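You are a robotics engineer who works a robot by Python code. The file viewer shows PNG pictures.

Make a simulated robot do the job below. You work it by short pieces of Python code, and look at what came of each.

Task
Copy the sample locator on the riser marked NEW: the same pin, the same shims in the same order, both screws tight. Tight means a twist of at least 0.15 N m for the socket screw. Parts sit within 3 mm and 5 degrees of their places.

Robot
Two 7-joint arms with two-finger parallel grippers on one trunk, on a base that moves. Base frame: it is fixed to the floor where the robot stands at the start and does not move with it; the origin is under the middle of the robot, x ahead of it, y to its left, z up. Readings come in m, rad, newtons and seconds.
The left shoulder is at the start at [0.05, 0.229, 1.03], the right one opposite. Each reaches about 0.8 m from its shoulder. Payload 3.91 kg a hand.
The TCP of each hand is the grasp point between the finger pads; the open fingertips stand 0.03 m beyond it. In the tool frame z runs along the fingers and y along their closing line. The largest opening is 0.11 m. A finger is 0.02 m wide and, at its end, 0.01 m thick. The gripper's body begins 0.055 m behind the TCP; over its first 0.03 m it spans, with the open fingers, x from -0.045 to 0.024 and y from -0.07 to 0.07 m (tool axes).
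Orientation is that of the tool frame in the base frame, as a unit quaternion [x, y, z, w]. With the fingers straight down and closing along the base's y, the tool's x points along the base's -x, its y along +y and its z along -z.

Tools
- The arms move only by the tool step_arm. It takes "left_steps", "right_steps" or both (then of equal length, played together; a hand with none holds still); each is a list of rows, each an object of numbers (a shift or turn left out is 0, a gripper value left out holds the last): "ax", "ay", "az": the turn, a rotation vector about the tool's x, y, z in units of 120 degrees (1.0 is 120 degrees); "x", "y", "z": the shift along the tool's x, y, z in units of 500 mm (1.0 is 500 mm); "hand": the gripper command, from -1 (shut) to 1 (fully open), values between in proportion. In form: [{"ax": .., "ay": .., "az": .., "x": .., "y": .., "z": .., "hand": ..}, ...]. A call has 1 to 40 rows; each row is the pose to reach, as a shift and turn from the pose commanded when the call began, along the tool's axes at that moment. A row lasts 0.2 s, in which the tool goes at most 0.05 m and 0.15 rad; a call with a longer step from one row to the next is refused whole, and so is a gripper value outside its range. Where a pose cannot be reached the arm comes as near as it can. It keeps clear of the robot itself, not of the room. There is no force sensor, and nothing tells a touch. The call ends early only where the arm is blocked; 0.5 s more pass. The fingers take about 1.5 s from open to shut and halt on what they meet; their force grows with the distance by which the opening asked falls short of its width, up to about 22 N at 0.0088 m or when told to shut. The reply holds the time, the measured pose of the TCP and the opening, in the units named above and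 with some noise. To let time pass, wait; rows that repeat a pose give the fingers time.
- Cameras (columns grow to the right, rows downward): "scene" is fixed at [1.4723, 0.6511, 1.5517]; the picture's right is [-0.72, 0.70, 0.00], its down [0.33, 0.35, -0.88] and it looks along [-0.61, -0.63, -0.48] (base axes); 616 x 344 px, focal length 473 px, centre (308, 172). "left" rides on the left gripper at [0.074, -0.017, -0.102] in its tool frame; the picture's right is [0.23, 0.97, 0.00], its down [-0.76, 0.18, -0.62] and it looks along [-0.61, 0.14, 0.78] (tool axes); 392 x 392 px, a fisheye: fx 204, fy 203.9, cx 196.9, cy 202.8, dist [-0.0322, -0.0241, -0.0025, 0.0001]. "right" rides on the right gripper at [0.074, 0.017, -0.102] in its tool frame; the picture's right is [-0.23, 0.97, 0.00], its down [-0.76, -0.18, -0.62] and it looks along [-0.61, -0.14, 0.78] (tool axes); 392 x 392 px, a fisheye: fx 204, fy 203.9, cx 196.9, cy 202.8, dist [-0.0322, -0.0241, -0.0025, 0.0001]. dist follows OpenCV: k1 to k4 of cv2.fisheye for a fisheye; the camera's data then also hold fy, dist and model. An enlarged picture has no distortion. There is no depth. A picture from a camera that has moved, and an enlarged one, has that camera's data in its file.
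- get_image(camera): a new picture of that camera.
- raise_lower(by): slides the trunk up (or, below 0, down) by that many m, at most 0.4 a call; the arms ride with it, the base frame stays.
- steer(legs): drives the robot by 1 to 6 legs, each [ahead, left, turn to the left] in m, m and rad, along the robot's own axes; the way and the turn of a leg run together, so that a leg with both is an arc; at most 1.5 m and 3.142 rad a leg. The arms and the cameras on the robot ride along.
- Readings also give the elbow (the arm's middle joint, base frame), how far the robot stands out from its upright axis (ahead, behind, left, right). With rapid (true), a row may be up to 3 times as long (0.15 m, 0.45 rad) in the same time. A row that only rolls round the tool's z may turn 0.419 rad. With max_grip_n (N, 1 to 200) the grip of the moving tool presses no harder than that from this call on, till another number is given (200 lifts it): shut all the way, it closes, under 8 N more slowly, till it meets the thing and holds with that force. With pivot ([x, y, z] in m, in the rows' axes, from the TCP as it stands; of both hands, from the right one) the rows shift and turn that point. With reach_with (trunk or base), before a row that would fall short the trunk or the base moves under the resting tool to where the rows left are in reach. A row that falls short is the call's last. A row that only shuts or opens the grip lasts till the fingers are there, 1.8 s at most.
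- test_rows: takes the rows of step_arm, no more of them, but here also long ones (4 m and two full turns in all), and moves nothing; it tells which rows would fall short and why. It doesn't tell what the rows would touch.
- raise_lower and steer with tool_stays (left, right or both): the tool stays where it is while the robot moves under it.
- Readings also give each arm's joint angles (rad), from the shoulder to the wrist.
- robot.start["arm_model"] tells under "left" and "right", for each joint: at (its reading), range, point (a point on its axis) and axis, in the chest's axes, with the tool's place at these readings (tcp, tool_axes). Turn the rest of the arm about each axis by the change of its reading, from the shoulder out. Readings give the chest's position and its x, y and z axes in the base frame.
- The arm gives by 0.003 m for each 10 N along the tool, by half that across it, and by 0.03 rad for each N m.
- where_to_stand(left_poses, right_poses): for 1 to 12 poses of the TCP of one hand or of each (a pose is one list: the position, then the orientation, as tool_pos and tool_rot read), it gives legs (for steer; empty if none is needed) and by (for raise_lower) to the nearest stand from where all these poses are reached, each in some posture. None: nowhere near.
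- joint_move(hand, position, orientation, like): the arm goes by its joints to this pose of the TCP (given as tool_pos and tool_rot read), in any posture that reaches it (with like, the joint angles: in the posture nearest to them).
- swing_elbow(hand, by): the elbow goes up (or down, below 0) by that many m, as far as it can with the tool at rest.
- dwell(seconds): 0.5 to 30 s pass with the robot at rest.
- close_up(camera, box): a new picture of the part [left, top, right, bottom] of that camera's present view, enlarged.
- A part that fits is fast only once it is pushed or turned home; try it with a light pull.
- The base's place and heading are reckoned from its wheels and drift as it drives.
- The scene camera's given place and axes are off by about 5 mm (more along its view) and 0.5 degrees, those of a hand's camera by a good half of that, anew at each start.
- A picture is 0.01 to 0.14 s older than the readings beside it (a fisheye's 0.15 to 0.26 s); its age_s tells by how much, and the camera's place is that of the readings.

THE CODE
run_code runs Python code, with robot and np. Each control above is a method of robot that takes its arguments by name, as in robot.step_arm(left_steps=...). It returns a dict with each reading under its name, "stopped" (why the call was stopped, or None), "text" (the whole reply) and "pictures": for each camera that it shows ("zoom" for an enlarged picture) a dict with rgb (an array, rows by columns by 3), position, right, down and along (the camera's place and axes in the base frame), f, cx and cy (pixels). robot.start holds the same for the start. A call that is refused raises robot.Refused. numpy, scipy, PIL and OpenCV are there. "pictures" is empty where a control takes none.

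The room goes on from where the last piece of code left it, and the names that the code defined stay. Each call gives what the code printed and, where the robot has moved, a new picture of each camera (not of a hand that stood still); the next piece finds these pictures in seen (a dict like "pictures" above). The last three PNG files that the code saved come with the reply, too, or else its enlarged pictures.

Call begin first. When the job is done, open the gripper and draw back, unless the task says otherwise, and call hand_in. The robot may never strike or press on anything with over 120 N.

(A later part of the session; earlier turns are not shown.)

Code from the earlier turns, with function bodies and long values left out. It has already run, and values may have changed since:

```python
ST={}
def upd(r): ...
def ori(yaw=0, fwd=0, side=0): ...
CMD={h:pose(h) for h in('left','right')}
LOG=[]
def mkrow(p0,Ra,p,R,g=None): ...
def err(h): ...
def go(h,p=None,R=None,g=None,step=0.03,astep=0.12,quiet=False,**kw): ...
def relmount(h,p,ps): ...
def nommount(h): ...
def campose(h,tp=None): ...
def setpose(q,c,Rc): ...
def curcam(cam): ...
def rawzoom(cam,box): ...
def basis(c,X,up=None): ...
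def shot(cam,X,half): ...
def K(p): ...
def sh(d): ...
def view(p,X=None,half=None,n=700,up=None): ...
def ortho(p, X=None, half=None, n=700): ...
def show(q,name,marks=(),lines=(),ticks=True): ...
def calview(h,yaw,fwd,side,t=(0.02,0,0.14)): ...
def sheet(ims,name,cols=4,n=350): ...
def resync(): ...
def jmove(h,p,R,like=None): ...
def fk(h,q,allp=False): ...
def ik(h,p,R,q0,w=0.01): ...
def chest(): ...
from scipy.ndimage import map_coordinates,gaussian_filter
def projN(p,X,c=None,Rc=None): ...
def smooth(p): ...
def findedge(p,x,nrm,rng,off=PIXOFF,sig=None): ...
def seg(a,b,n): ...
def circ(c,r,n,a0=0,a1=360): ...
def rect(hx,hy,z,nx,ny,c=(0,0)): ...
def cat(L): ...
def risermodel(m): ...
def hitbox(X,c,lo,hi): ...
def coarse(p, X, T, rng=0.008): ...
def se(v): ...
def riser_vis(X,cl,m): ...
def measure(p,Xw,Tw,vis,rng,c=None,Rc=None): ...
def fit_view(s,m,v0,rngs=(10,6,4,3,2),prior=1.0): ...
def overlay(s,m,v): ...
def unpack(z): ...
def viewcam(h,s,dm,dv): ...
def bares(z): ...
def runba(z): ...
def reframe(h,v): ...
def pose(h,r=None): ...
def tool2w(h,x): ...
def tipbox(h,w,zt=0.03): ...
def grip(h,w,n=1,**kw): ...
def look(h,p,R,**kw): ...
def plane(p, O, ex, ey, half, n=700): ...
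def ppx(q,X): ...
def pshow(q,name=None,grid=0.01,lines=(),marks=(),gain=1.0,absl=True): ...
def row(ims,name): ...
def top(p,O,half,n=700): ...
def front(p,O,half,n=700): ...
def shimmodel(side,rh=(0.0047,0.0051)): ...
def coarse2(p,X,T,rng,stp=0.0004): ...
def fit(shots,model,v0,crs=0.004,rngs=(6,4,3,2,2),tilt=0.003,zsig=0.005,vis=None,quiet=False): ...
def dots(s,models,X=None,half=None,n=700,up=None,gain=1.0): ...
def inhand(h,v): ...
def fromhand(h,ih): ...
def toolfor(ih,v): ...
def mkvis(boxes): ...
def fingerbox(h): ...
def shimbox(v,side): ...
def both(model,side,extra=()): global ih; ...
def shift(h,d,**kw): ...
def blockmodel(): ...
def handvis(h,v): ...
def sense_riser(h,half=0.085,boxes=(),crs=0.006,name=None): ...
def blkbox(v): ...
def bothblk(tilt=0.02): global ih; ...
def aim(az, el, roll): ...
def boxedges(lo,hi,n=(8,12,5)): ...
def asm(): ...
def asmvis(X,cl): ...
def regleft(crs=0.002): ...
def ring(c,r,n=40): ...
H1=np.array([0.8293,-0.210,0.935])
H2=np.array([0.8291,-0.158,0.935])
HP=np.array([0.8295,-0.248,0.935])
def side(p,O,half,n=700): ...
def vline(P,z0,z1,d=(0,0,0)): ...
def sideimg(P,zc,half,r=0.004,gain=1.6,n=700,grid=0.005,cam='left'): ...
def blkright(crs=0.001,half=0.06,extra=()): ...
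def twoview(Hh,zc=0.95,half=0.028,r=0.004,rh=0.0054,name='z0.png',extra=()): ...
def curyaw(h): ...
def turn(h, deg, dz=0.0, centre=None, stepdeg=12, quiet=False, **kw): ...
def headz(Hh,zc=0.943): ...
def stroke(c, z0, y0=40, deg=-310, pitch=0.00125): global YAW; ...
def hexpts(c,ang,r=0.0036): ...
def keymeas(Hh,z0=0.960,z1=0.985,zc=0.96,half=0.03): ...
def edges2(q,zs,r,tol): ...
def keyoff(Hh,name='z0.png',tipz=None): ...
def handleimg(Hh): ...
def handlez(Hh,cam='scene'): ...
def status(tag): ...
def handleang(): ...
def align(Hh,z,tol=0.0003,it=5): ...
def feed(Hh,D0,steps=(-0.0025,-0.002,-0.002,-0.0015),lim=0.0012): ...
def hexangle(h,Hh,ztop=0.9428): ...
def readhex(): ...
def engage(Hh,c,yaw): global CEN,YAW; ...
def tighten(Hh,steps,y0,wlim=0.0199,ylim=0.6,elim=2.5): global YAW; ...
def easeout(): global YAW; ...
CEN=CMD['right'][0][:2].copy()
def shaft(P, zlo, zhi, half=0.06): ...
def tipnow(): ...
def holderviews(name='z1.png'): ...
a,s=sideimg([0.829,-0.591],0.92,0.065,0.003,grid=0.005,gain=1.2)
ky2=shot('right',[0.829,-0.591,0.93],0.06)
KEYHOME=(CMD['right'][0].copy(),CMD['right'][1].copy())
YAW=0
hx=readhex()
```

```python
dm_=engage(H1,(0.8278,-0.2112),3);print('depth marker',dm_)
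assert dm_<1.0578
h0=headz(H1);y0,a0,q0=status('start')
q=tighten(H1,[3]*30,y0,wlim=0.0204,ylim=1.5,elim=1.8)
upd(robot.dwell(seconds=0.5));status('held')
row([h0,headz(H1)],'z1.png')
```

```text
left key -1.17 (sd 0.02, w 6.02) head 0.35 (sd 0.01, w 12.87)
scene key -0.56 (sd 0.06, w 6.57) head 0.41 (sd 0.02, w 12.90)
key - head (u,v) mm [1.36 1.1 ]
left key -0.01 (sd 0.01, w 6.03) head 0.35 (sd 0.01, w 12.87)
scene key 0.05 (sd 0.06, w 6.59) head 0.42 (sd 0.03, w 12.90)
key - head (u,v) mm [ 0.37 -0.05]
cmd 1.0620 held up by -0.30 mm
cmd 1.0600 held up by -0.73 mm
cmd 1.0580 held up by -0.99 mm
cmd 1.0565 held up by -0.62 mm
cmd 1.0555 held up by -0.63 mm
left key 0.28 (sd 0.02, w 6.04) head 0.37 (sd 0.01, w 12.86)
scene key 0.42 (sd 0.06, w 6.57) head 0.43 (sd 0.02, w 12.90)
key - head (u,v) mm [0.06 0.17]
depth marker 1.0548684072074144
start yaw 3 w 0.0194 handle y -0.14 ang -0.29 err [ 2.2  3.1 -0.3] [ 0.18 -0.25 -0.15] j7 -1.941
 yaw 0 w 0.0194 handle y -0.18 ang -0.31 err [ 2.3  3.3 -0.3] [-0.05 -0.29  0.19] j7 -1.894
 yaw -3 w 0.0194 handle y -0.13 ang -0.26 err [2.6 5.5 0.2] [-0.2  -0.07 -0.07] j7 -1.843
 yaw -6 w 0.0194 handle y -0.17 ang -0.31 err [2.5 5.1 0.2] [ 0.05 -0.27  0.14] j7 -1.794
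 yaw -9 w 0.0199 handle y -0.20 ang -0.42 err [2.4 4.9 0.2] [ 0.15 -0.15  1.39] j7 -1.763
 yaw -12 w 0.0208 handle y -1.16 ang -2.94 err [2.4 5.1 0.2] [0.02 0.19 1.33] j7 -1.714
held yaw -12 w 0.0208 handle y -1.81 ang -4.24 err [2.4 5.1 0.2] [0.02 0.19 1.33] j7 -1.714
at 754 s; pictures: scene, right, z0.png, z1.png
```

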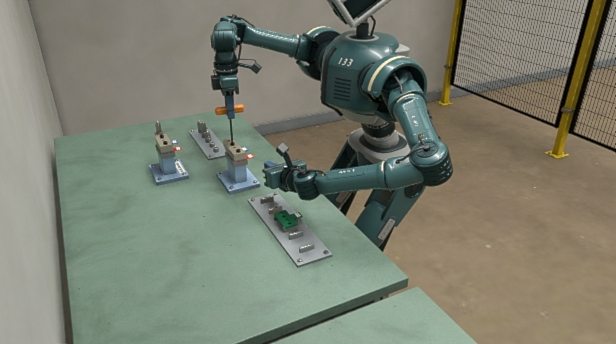

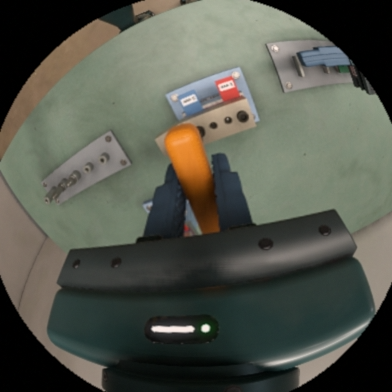

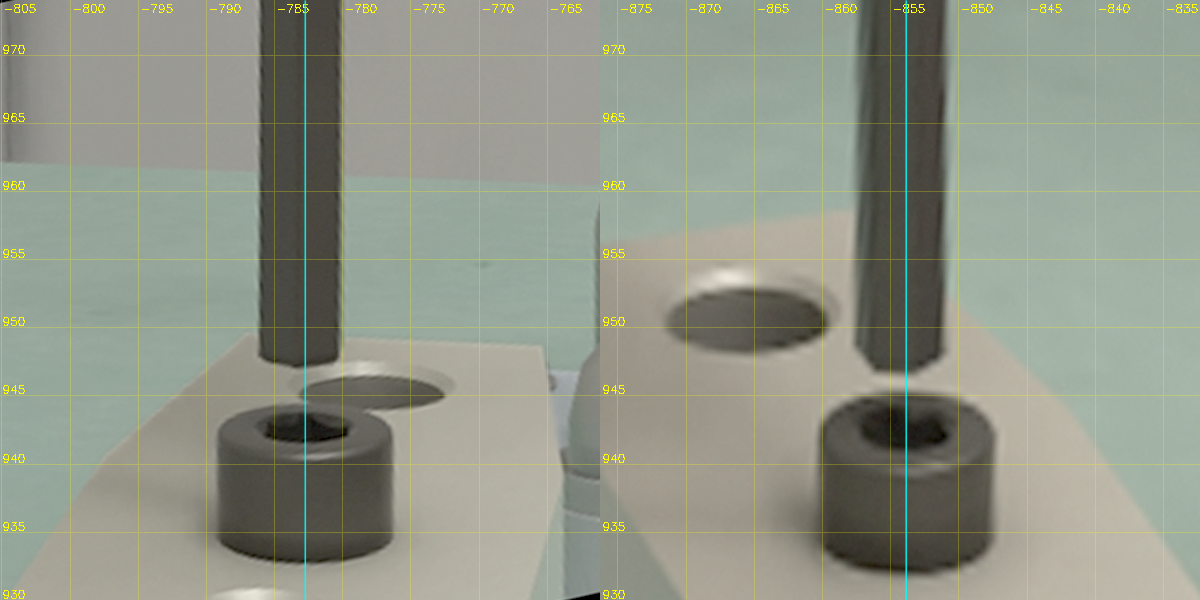

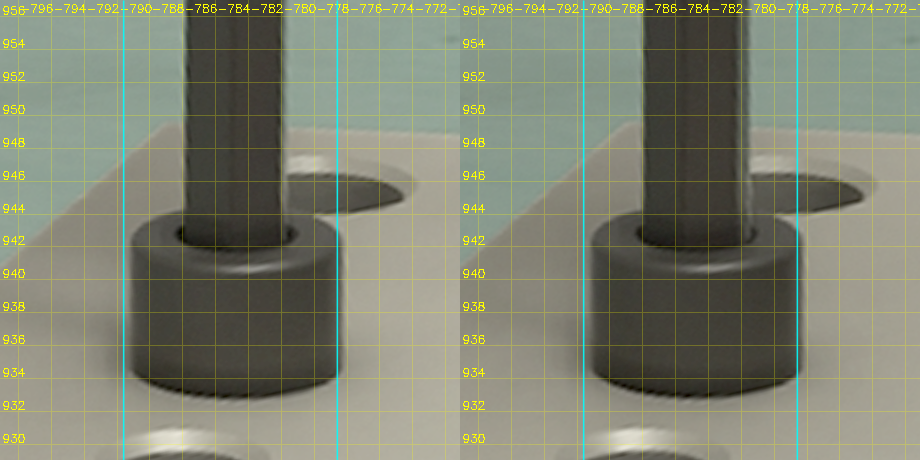

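```python
for i in range(7):
    turn('right',2,centre=CEN,stepdeg=2,quiet=True);YAW+=2
upd(robot.dwell(seconds=0.5));status('neutral')
for i in range(3):
    z0_,q=handlez(H1);shift('right',[0,0,0.003],step=0.001,quiet=True);z1_,q=handlez(H1);print('rose',(z1_-z0_)*1000)
    assert z1_-z0_>0.0012
shift('right',[0,0,0.012],step=0.003)
turn('right',0-YAW,stepdeg=5,quiet=True);YAW=0
hx=readhex();print(hx)
```

```text
neutral yaw 2 w 0.0194 handle y -0.34 ang -0.69 err [ 3.4  4.3 -0.2] [ 0.05 -0.16 -0.08] j7 -1.927
rose 2.930900691271221
rose 2.409847804386356
rose 3.479471941834289
right at [ 0.8268 -0.212   1.0765] err mm [ 2.4  2.9 -0. ] deg [ 0.05 -0.16 -0.08] w 0.0194 j [1.873, 0.349, -1.52, 1.566, -1.286, 1.721, -1.936]
centre [ 827.55 -159.09  942.82] hex 38.0
centre [ 827.12 -210.89  942.82] hex 33.7
[np.float64(37.98839544625966), np.float64(33.74049984320796)]
at 768 s; pictures: scene, right, z0.png
```

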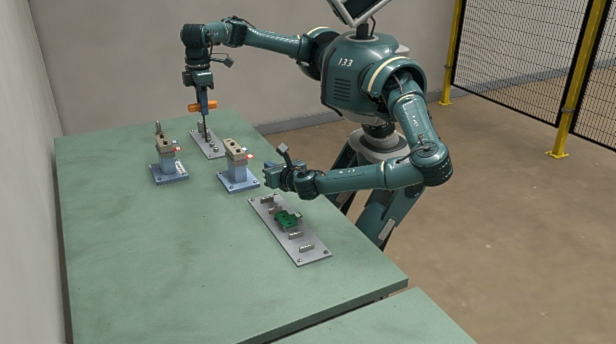

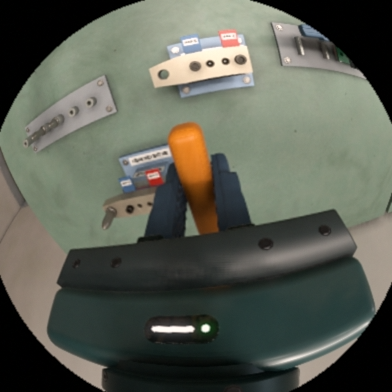

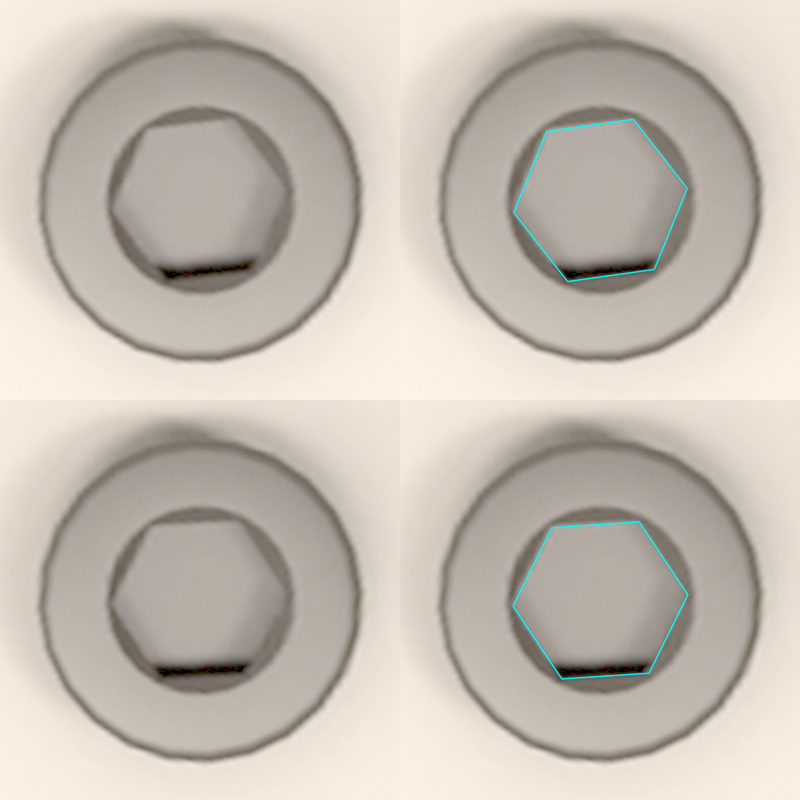

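```python
go('right',[0.86,-0.26,1.10],step=0.02)
go('right',[0.829,-0.36,1.10],step=0.025)
turn('right',-180,stepdeg=15);YAW=-180
go('right',[KEYHOME[0][0],KEYHOME[0][1],1.10],ori(-180),step=0.025)
look('right',[KEYHOME[0][0],KEYHOME[0][1],1.004],ori(-180),step=0.012)
shift('right',[0,0,-0.007],step=0.003)
qs=holderviews()
```

```text
right at [ 0.86 -0.26  1.1 ] err mm [1.  2.5 0.9] deg [-0.05 -0.29 -0.05] w 0.0194 j [1.913, 0.424, -1.531, 1.461, -1.278, 1.778, -2.07]
right at [ 0.829 -0.36   1.1  ] err mm [2.  3.1 0.5] deg [-0.07 -0.17  0.08] w 0.0194 j [1.925, 0.742, -1.52, 1.695, -1.269, 1.819, -2.149]
right at [ 0.829 -0.36   1.1  ] err mm [ 3.7  3.7 -0.4] deg [ 0.03 -0.04  0.19] w 0.0194 j [2.154, 0.719, -1.834, 1.686, -1.124, 1.656, 0.923]
right at [ 0.8272 -0.5924  1.1   ] err mm [1.  4.2 0. ] deg [ 0.03 -0.04  0.08] w 0.0194 j [2.217, 1.136, -1.915, 1.494, -1.323, 1.84, 0.34]
right at [ 0.8272 -0.5924  1.004 ] err mm [ 2.7  3.1 -0.7] deg [ 0.03 -0.04  0.08] w 0.0194 j [2.08, 1.213, -1.998, 1.616, -1.395, 1.62, 0.365]
right at [ 0.8272 -0.5924  0.997 ] err mm [ 1.9  2.9 -0.3] deg [ 0.03 -0.04  0.08] w 0.0194 j [2.066, 1.216, -2.002, 1.621, -1.401, 1.602, 0.365]
at 780 s; pictures: scene, right, z1.png
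```

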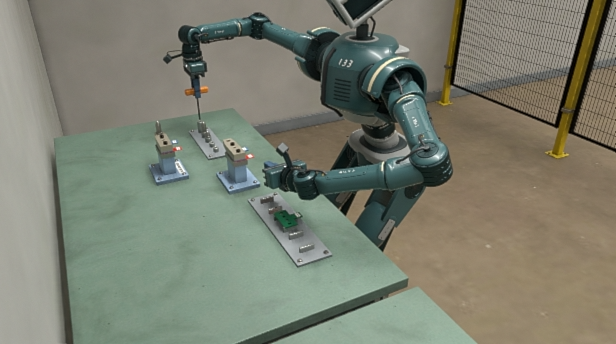

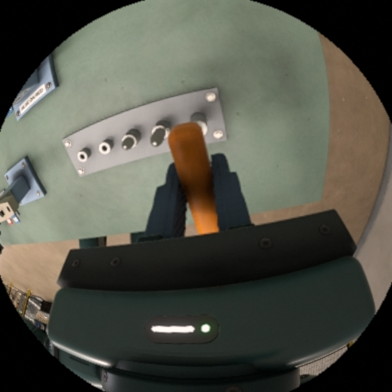

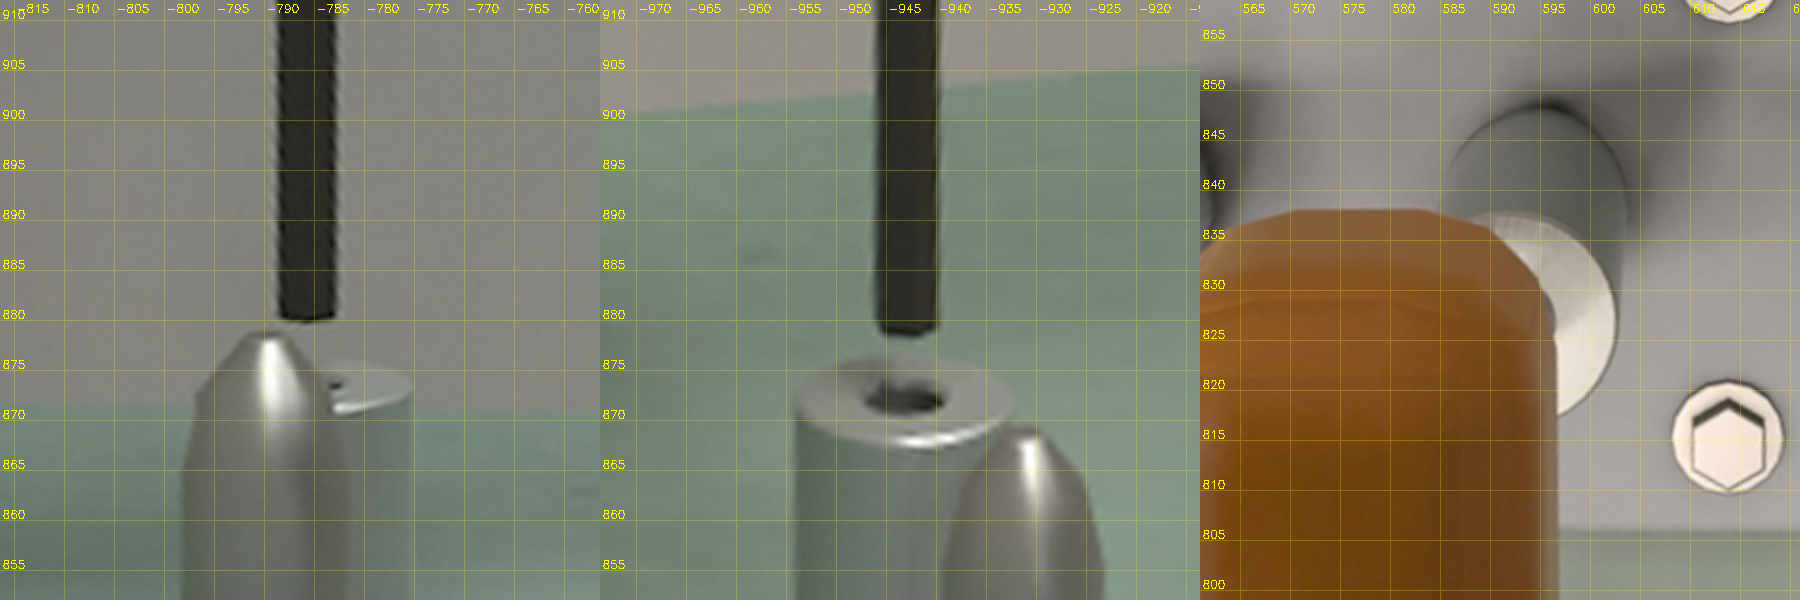

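```python
shift('right',[0.0003,0.0005,-0.003],step=0.002)
shift('right',[0,0,-0.012],step=0.002);print(err('right'))
assert err('right')[0][2]<2.5
go('right',[CMD['right'][0][0],CMD['right'][0][1],0.947],step=0.003);print(err('right'))
grip('right',0.04)
shift('right',[0,0,0.07],step=0.008)
a,s=sideimg([0.829,-0.591],0.92,0.065,0.003,grid=0.005,gain=1.2)
go('right',[0.828,-0.52,1.02],ori(-90),astep=0.12)
RP=ori(-90,15);PIN=np.array([0.8277,-0.5418,0.865])
look('right',PIN+[0,0.02,0.10],RP,step=0.015)
s=shot('right',PIN,0.04)
row([a,pshow(top(s,[0.8277,-0.5418,0.850],0.035),grid=0.005,gain=1.3,lines=[ring([0.8277,-0.5418,0.850],0.010)],marks=[[0.8277,-0.5418,0.889]])],'z0.png')
```

```text
right at [ 0.8275 -0.5919  0.994 ] err mm [3.2 2.9 0.4] deg [ 0.03 -0.04  0.08] w 0.0194 j [2.061, 1.215, -2.004, 1.621, -1.403, 1.597, 0.368]
right at [ 0.8275 -0.5919  0.982 ] err mm [ 3.1  4.  -1.4] deg [ 0.03 -0.04  0.08] w 0.0194 j [2.037, 1.22, -2.009, 1.63, -1.415, 1.567, 0.37]
(array([ 2.9759,  3.971 , -1.2579]), array([ 0.0316, -0.0426,  0.0752]))
right at [ 0.8275 -0.5919  0.947 ] err mm [1.5 2.5 0.1] deg [ 0.03 -0.04  0.08] w 0.0194 j [1.965, 1.229, -2.025, 1.644, -1.445, 1.485, 0.375]
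(array([1.4664, 2.4877, 0.1402]), array([ 0.0316, -0.0426,  0.0752]))
right width 0.0405
right at [ 0.8275 -0.5919  1.017 ] err mm [1.9 4.5 0.6] deg [ 0.03 -0.04  0.08] w 0.0405 j [2.091, 1.206, -1.976, 1.606, -1.388, 1.653, 0.365]
right at [ 0.828 -0.52   1.02 ] err mm [ 2.9  4.  -0.7] deg [-0.18  0.25  0.05] w 0.0405 j [2.021, 1.115, -1.888, 1.726, -1.367, 1.634, -0.99]
right at [ 0.8277 -0.5218  0.965 ] err mm [ 2.5  4.3 -0.2] deg [ 0.03 -0.17  0.08] w 0.0405 j [1.944, 1.042, -1.979, 1.819, -1.607, 1.62, -0.84]
at 795 s; pictures: scene, right, z0.png
```

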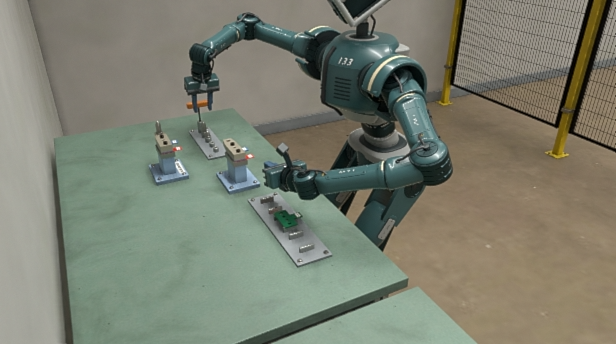

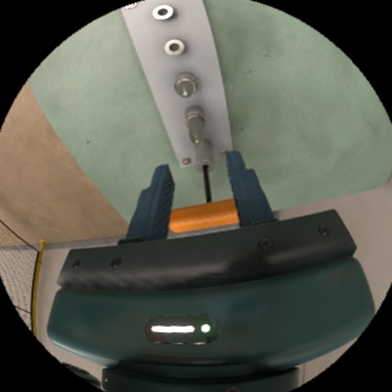

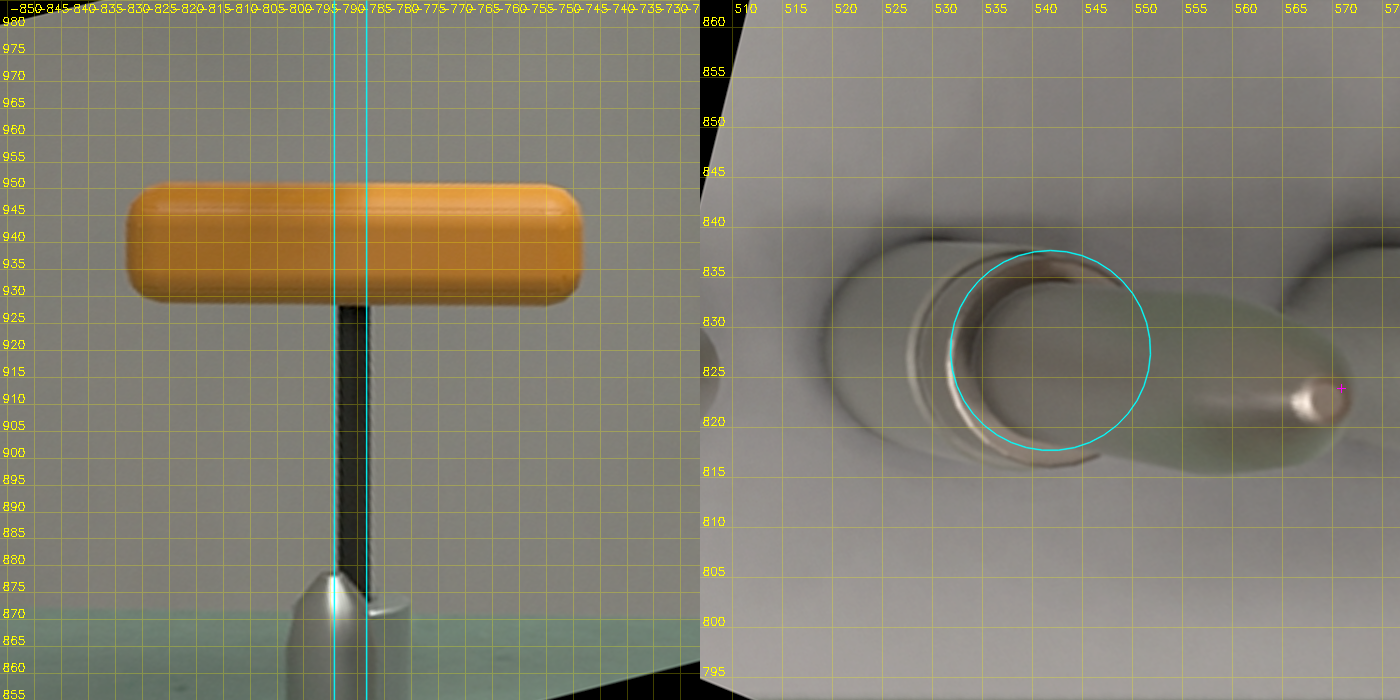

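```python
look('right',[0.8267,-0.5320,0.915],RP,step=0.01)
look('right',[0.8267,-0.5368,0.8845],RP,step=0.006)
s=shot('right',PIN,0.04);sc=shot('scene',[0.829,-0.55,0.91],0.08)
row([dots(s,[],up=[0,0,1.]),dots(sc,[])],'z0.png')
```

```text
right at [ 0.8267 -0.532   0.915 ] err mm [2.3 4.2 0.5] deg [ 0.19 -0.15  0.08] w 0.0405 j [1.881, 1.049, -2.056, 1.812, -1.669, 1.501, -0.833]
right at [ 0.8267 -0.5368  0.8845] err mm [2.2 5.1 1.3] deg [ 0.19 -0.15  0.08] w 0.0405 j [1.817, 1.049, -2.073, 1.794, -1.714, 1.436, -0.824]
at 799 s; pictures: scene, right, z0.png
```

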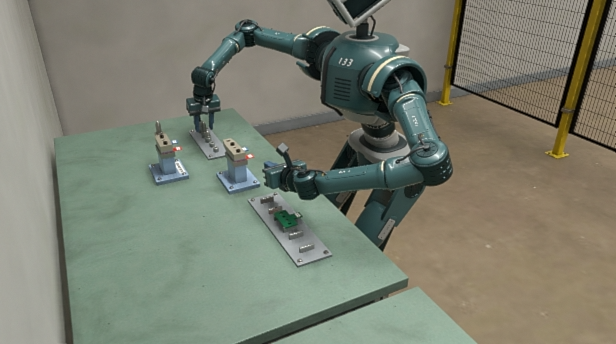

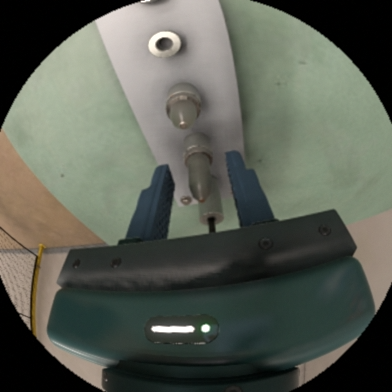

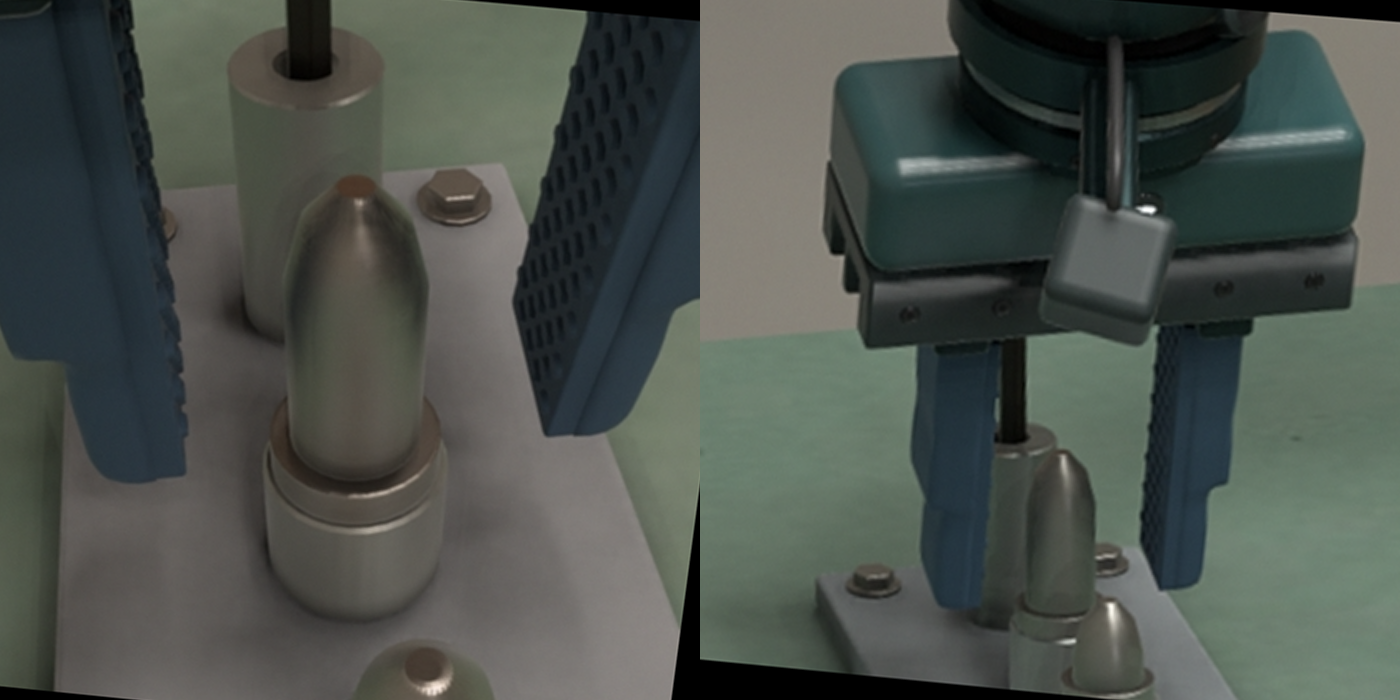

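```python
grip('right',0.0,max_grip_n=200);upd(robot.dwell(seconds=0.5))
PINIH=CMD['right'][1].T@(np.array([0.8267,-0.5415,0.846])-CMD['right'][0])  # underside of the collar, tool frame
def pinnow(): return CMD['right'][0]+CMD['right'][1]@PINIH
shift('right',[0,0,0.01],step=0.002);print(err('right'))
assert err('right')[0][2]>-3
shift('right',[0,0,0.025],step=0.004)
s=shot('right',pinnow(),0.04);sc=shot('scene',pinnow(),0.04)
row([dots(s,[],up=[0,0,1.]),dots(sc,[])],'z1.png')
go('right',CMD['right'][0]+[0,0.02,0.05],step=0.012)
go('right',CMD['right'][0]+[0,0.0,0.06],step=0.02)
go('right',CMD['right'][0]+np.array([0.828,-0.2495,0.99])-pinnow(),step=0.025)
go('right',CMD['right'][0]+np.array([0.828,-0.2495,0.968])-pinnow(),step=0.006);upd(robot.dwell(seconds=0.5))
def pinviews(name='z0.png',zc=0.955):
    ims=[];qs=[]
    for cam in('left','scene'):
        O=np.array([HP[0],HP[1],zc]);s=shot(cam,O,0.033);q=side(s,O,0.03,600);qs.append(q);ims.append(pshow(q,gain=1.3,grid=0.005,lines=[vline(HP,.92,.99,q['ex']*k*0.006) for k in(-1,1)]))
    s=shot('right',[HP[0],HP[1],0.948],0.035);ims.append(dots(s,[],n=600,up=[0,0,1.],gain=1.3))
    row(ims,name);return qs
qs=pinviews()
```

```text
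right width 0.0149
right at [ 0.8267 -0.5368  0.8945] err mm [2.5 3.5 1.3] deg [ 0.19 -0.15  0.08] w 0.0149 j [1.834, 1.056, -2.063, 1.799, -1.702, 1.459, -0.834]
(array([2.4615, 3.5062, 1.2713]), array([ 0.1879, -0.1491,  0.0805]))
right at [ 0.8267 -0.5368  0.9195] err mm [1.9 3.6 0.3] deg [ 0.19 -0.15  0.08] w 0.0149 j [1.878, 1.068, -2.035, 1.812, -1.674, 1.518, -0.848]
right at [ 0.8267 -0.5168  0.9695] err mm [0.8 2.8 0.7] deg [ 0.19 -0.15  0.08] w 0.0149 j [1.983, 1.03, -2.007, 1.829, -1.583, 1.618, -0.826]
right at [ 0.8267 -0.5168  1.0295] err mm [ 2.4  4.8 -0.9] deg [ 0.19 -0.15  0.08] w 0.0149 j [2.07, 1.014, -1.937, 1.785, -1.506, 1.749, -0.869]
right at [ 0.828  -0.2448  1.0285] err mm [1.7 3.1 1.5] deg [-0.06 -0.1   0.07] w 0.0149 j [1.977, 0.293, -1.819, 1.59, -1.272, 1.696, -0.351]
right at [ 0.828  -0.2448  1.0065] err mm [ 2.4  5.5 -0.3] deg [ 0.01 -0.01  0.06] w 0.0149 j [1.941, 0.293, -1.838, 1.607, -1.304, 1.66, -0.335]
at 811 s; pictures: scene, right, z1.png, z0.png
```

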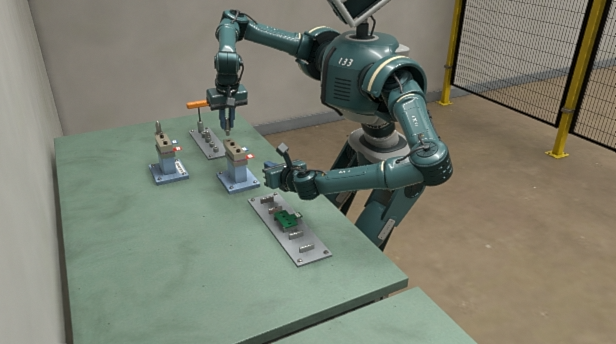

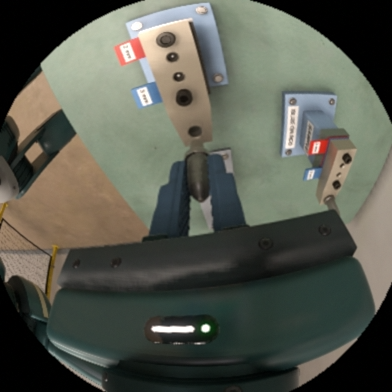

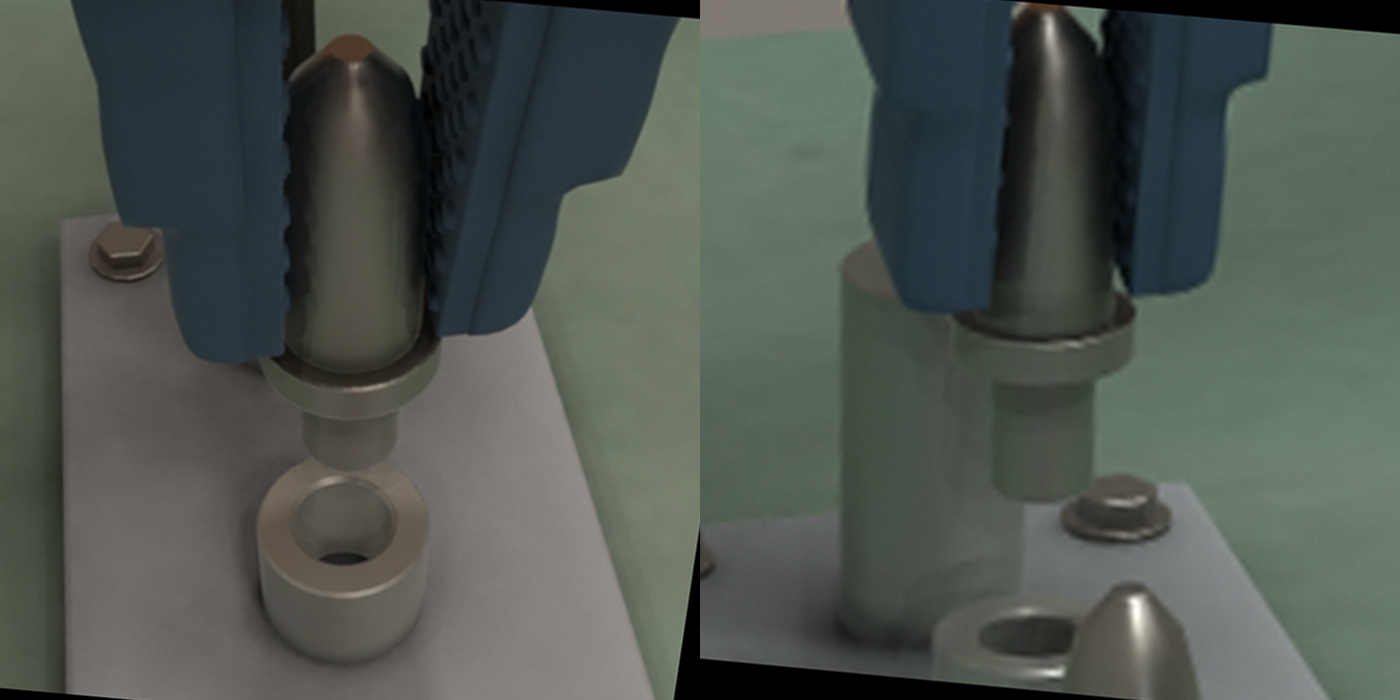

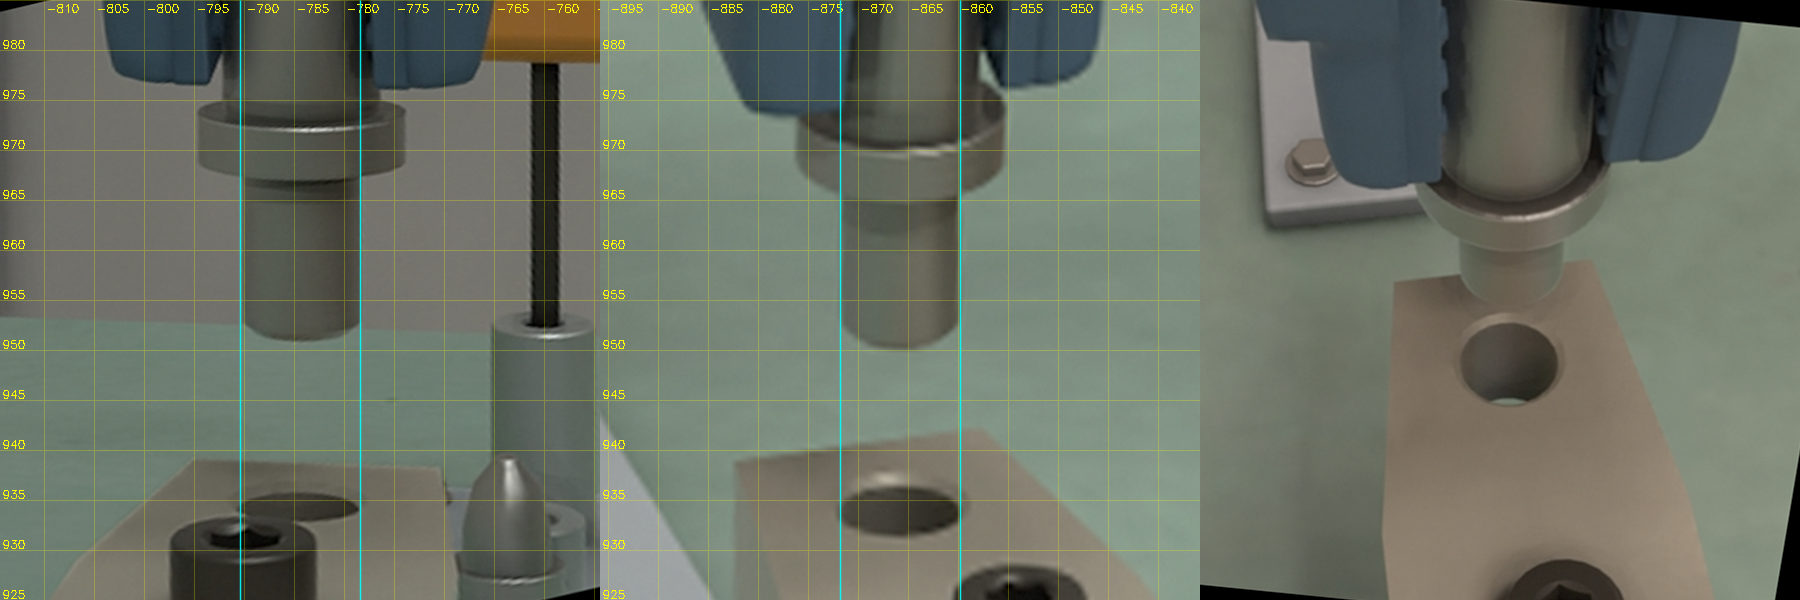

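```python
shift('right',[0.0003,0.0007,-0.0145],step=0.003)
qs=pinviews(zc=0.95);print([q['ex'] for q in qs])
```

```text
right at [ 0.8283 -0.2441  0.992 ] err mm [ 2.3  3.5 -0.8] deg [ 0.01 -0.01  0.06] w 0.0149 j [1.916, 0.291, -1.852, 1.614, -1.326, 1.637, -0.325]
[array([-0.9893, -0.1461,  0.    ]), array([-0.9575,  0.2883,  0.    ])]
at 813 s; pictures: scene, right, z0.png
```

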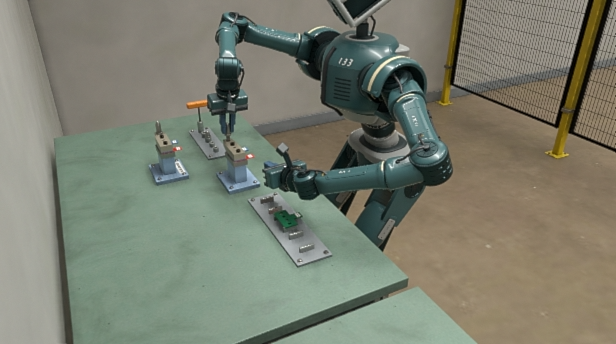

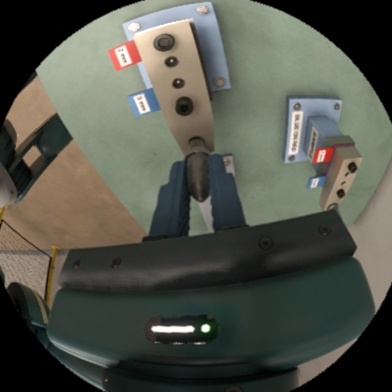

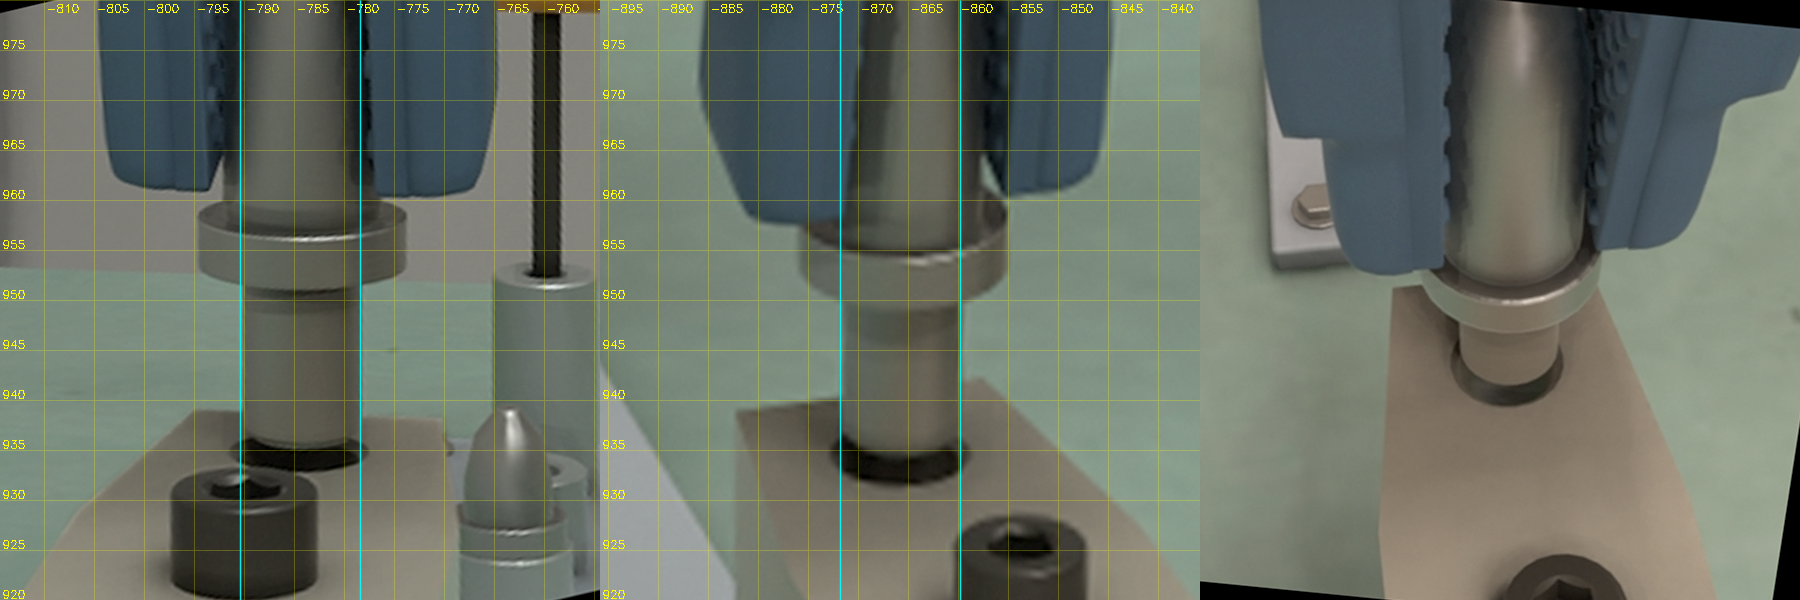

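```python
shift('right',[0.00035,0.0002,-0.008],step=0.0015);e=err('right')[0];print(e)
qs=pinviews('z0.png',zc=0.95)
if e[2]<2.5:
    shift('right',[0,0,-0.008],step=0.0015);print(err('right')[0])
    qs=pinviews('z1.png',zc=0.95)
```

```text
right at [ 0.8286 -0.2439  0.984 ] err mm [1.6 4.8 1. ] deg [-0.06 -0.1   0.07] w 0.0149 j [1.904, 0.29, -1.859, 1.616, -1.337, 1.627, -0.319]
[1.6019 4.7904 0.9345]
right at [ 0.8286 -0.2439  0.976 ] err mm [2.7 5.1 3.5] deg [-0.06 -0.1   0.07] w 0.0149 j [1.895, 0.288, -1.864, 1.618, -1.347, 1.618, -0.316]
[2.6315 5.2042 3.2355]
at 817 s; pictures: scene, right, z0.png, z1.png
```

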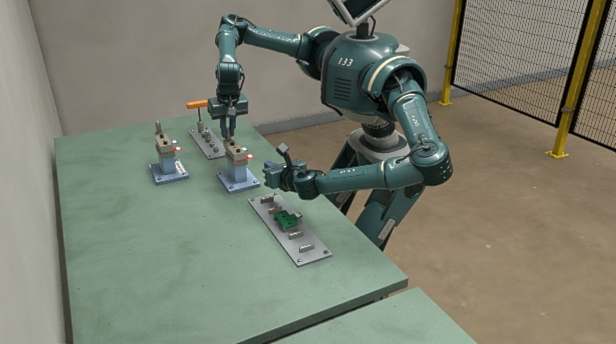

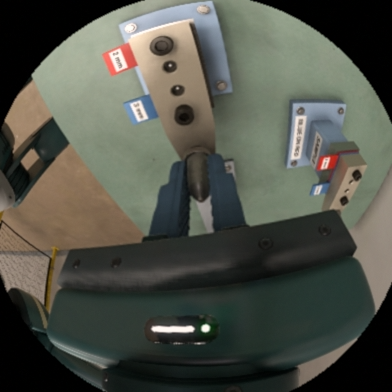

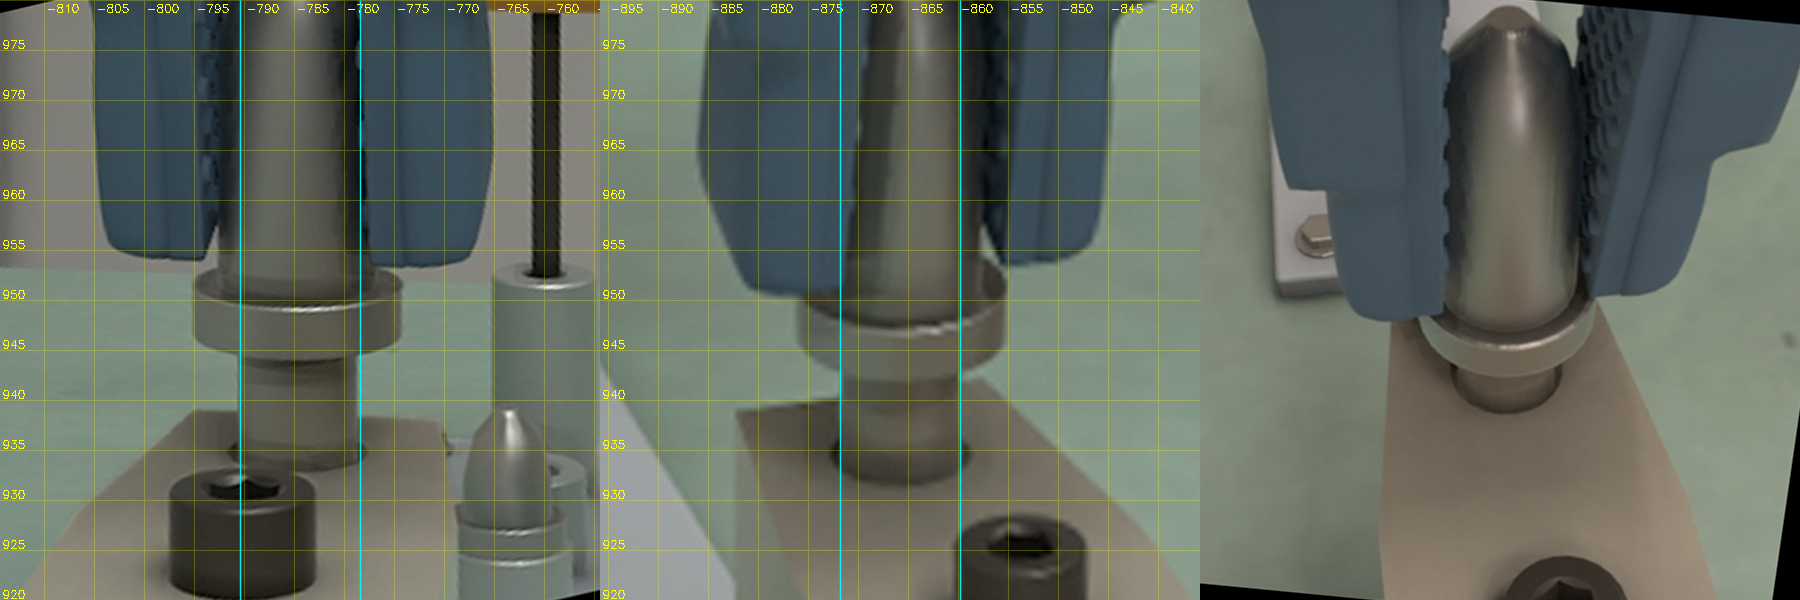

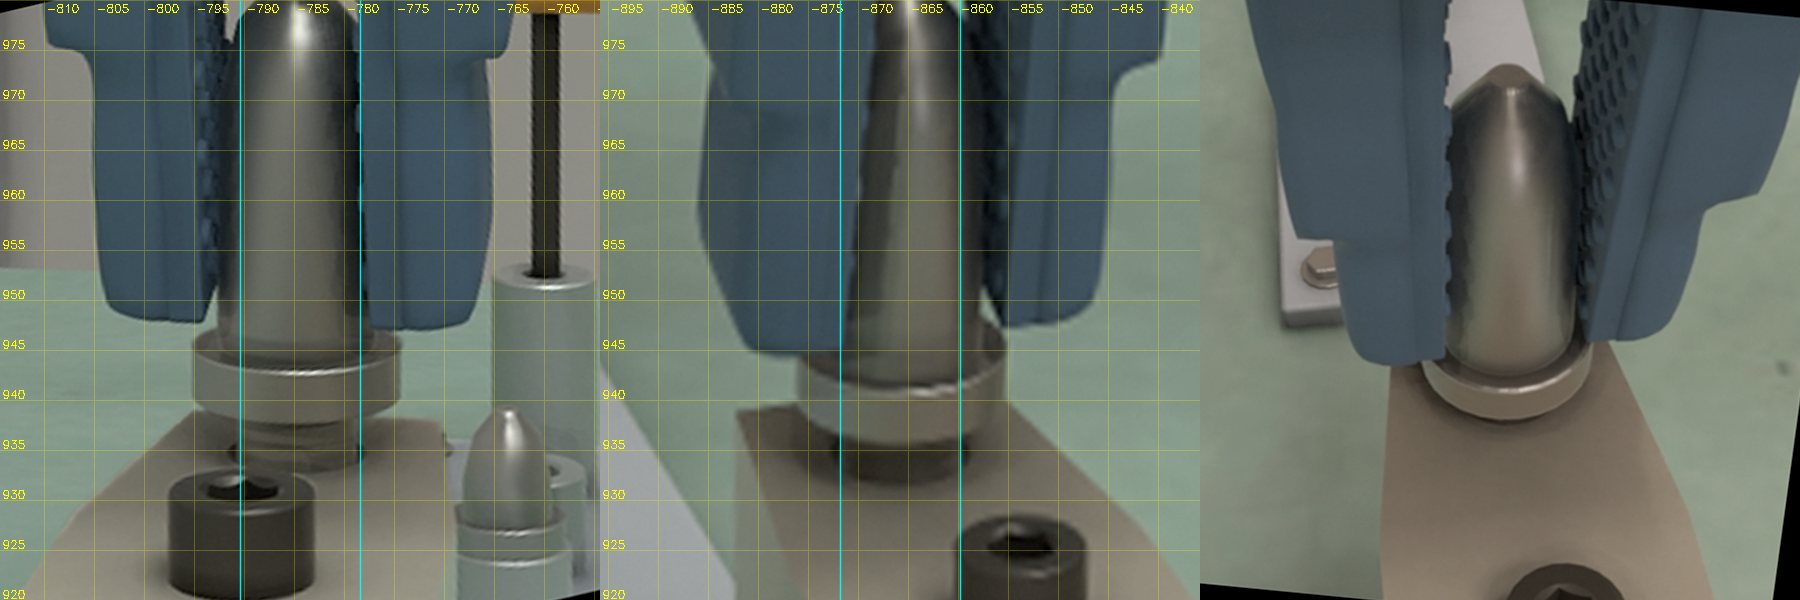

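```python
def collarz():
    O=np.array([HP[0],HP[1],0.945]);s=shot('scene',O,0.025);q=side(s,O,0.02,400)
    g=gaussian_filter(q['rgb'].astype(float).mean(2),1.2);pr=g[:,200:240].mean(1);i=200+np.argmax(pr[200:330])
    return 0.945-(i-200)*0.0001,q
ims=[];zc,q=collarz();print('rim',zc);ims.append(pshow(q,gain=1.3,grid=0.005));last=zc
for i in range(6):
    shift('right',[0,0,-0.002],step=0.001,quiet=True)
    zc,q=collarz();e=err('right')[0];print('cmd collar %.4f rim %.4f'%(pinnow()[2],zc),e.round(1),ST['right_grip_width']);ims.append(pshow(q,gain=1.3,grid=0.005))
    if e[2]>8 or (last-zc<0.0002 and zc<0.9375): break
    last=zc
sheet(ims,'z0.png',cols=4,n=400);qs=pinviews('z1.png',zc=0.95)
```

```text
rim 0.9407
cmd collar 0.9355 rim 0.9399 [1.3 4.6 3.6] 0.0149
cmd collar 0.9335 rim 0.9390 [2.  5.  5.1] 0.0149
cmd collar 0.9315 rim 0.9365 [3.2 3.7 3.8] 0.0149
cmd collar 0.9295 rim 0.9348 [2.7 3.3 5.9] 0.0149
!! clock: 822.9
left_tool_pos: [0.7343, -0.2557, 0.9315]
left_tool_rot: [-0.487, 0.594, -0.405, -0.495]
left_grip_width: 0.0
left_joint angles: [1.047, 1.199, -1.492, 1.937, -0.239, 0.684, -1.84]
left_elbow: [0.6232, 0.1686, 1.0645]
right_tool_pos: [0.7245, -0.4743, 0.9754]
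right_tool_rot: [0.795, 0.592, -0.106, 0.081]
right_grip_width: 0.0149
right_joint angles: [1.883, 0.286, -1.871, 1.62, -1.36, 1.607, -0.311]
right_elbow: [0.5551, -0.6592, 1.2166]
right joints allow a turn about the tool's z of: [3.665, -2.618]
trunk travel left (down, up): [-0.346, 0.157]
robot x, y, heading: [0.3173, -0.2704, -0.29]
stands out: [0.505, 0.295, 0.574, 0.361]
chest position: [0.3157, -0.272, 1.1273]
chest axes: [[0.957, -0.29, 0.001], [0.29, 0.957, 0.0], [-0.0009, 0.0003, 1.0]]
Traceback (most recent call last):
  File "code107", line 8, in <module>
    shift('right',[0,0,-0.002],step=0.001,quiet=True)
    ~~~~~^^^^^^^^^^^^^^^^^^^^^^^^^^^^^^^^^^^^^^^^^^^^
  File "code34", line 3, in shift
    r=go(h,CMD[h][0]+np.array(d,float),**kw);upd(robot.dwell(seconds=0.5));return r
  File "code9", line 36, in go
    return follow(h,interp(p0,Ra,p0 if p is None else p,Ra if R is None else R,step,astep),g,quiet,**kw)
  File "code9", line 31, in follow
    print('!!',r['text']); CMD[h]=pose(h); raise RuntimeError('move fell short '+str(e))
                                           ^^^^^^^^^^^^^^^^^^^^^^^^^^^^^^^^^^^^^^^^^^^^^
RuntimeError: move fell short (array([2.6714, 3.3393, 7.9345]), array([-0.2979, -0.2308, -0.0017]))
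at 823 s; pictures: scene, right, 1555_zoom.png, 1558_zoom.png, 1561_zoom.png
```

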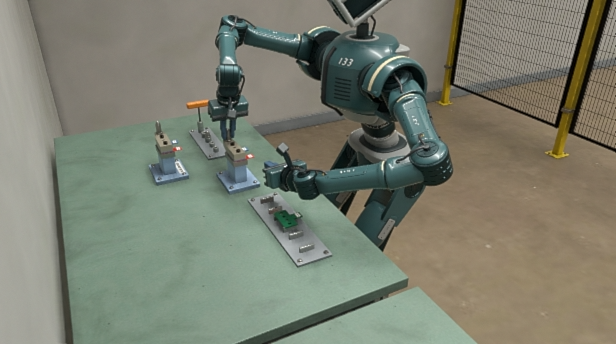

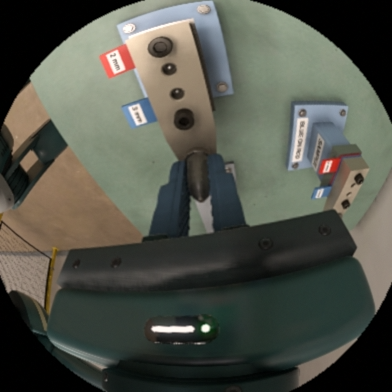

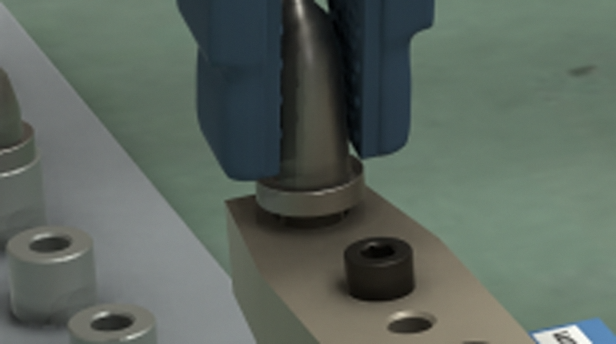

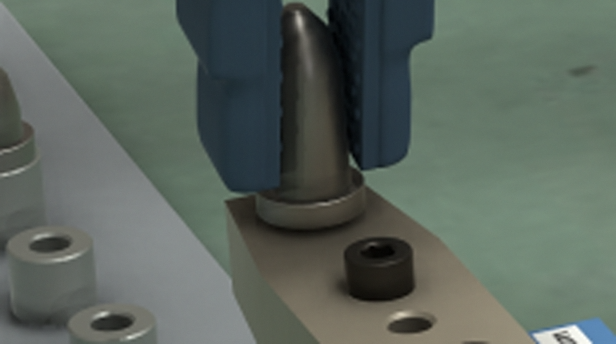

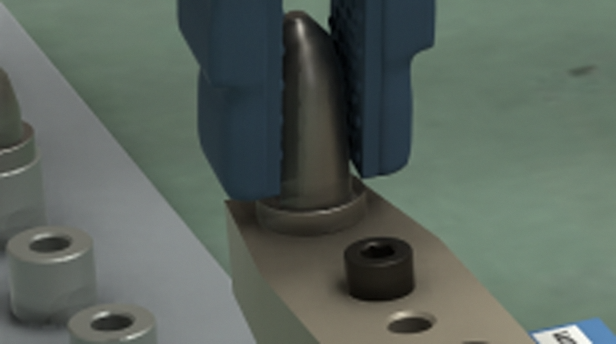

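```python
CMD['right']=(LOG[-1][1][0].copy(),LOG[-1][1][1].copy());print(pinnow(),ST.get('stopped'))
zc0,q=collarz();ims=[pshow(q,gain=1.3,grid=0.005)]
r=upd(robot.step_arm(right_steps=[mkrow(*CMD['right'],CMD['right'][0]+[0,0,0.002*i],CMD['right'][1]) for i in(1,2,3)]))
CMD['right']=(CMD['right'][0]+[0,0,0.006],CMD['right'][1]);upd(robot.dwell(seconds=0.5))
zc1,q=collarz();ims.append(pshow(q,gain=1.3,grid=0.005));print('rim pushed',zc0,'eased',zc1,err('right')[0],pinnow())
row(ims,'z0.png');qs=pinviews('z1.png',zc=0.95)
```

```text
[ 0.8286 -0.2486  0.9275] None
rim pushed 0.9348 eased 0.9348 [2.7958 3.2721 1.9346] [ 0.8286 -0.2486  0.9335]
at 824 s; pictures: scene, z0.png, z1.png
```

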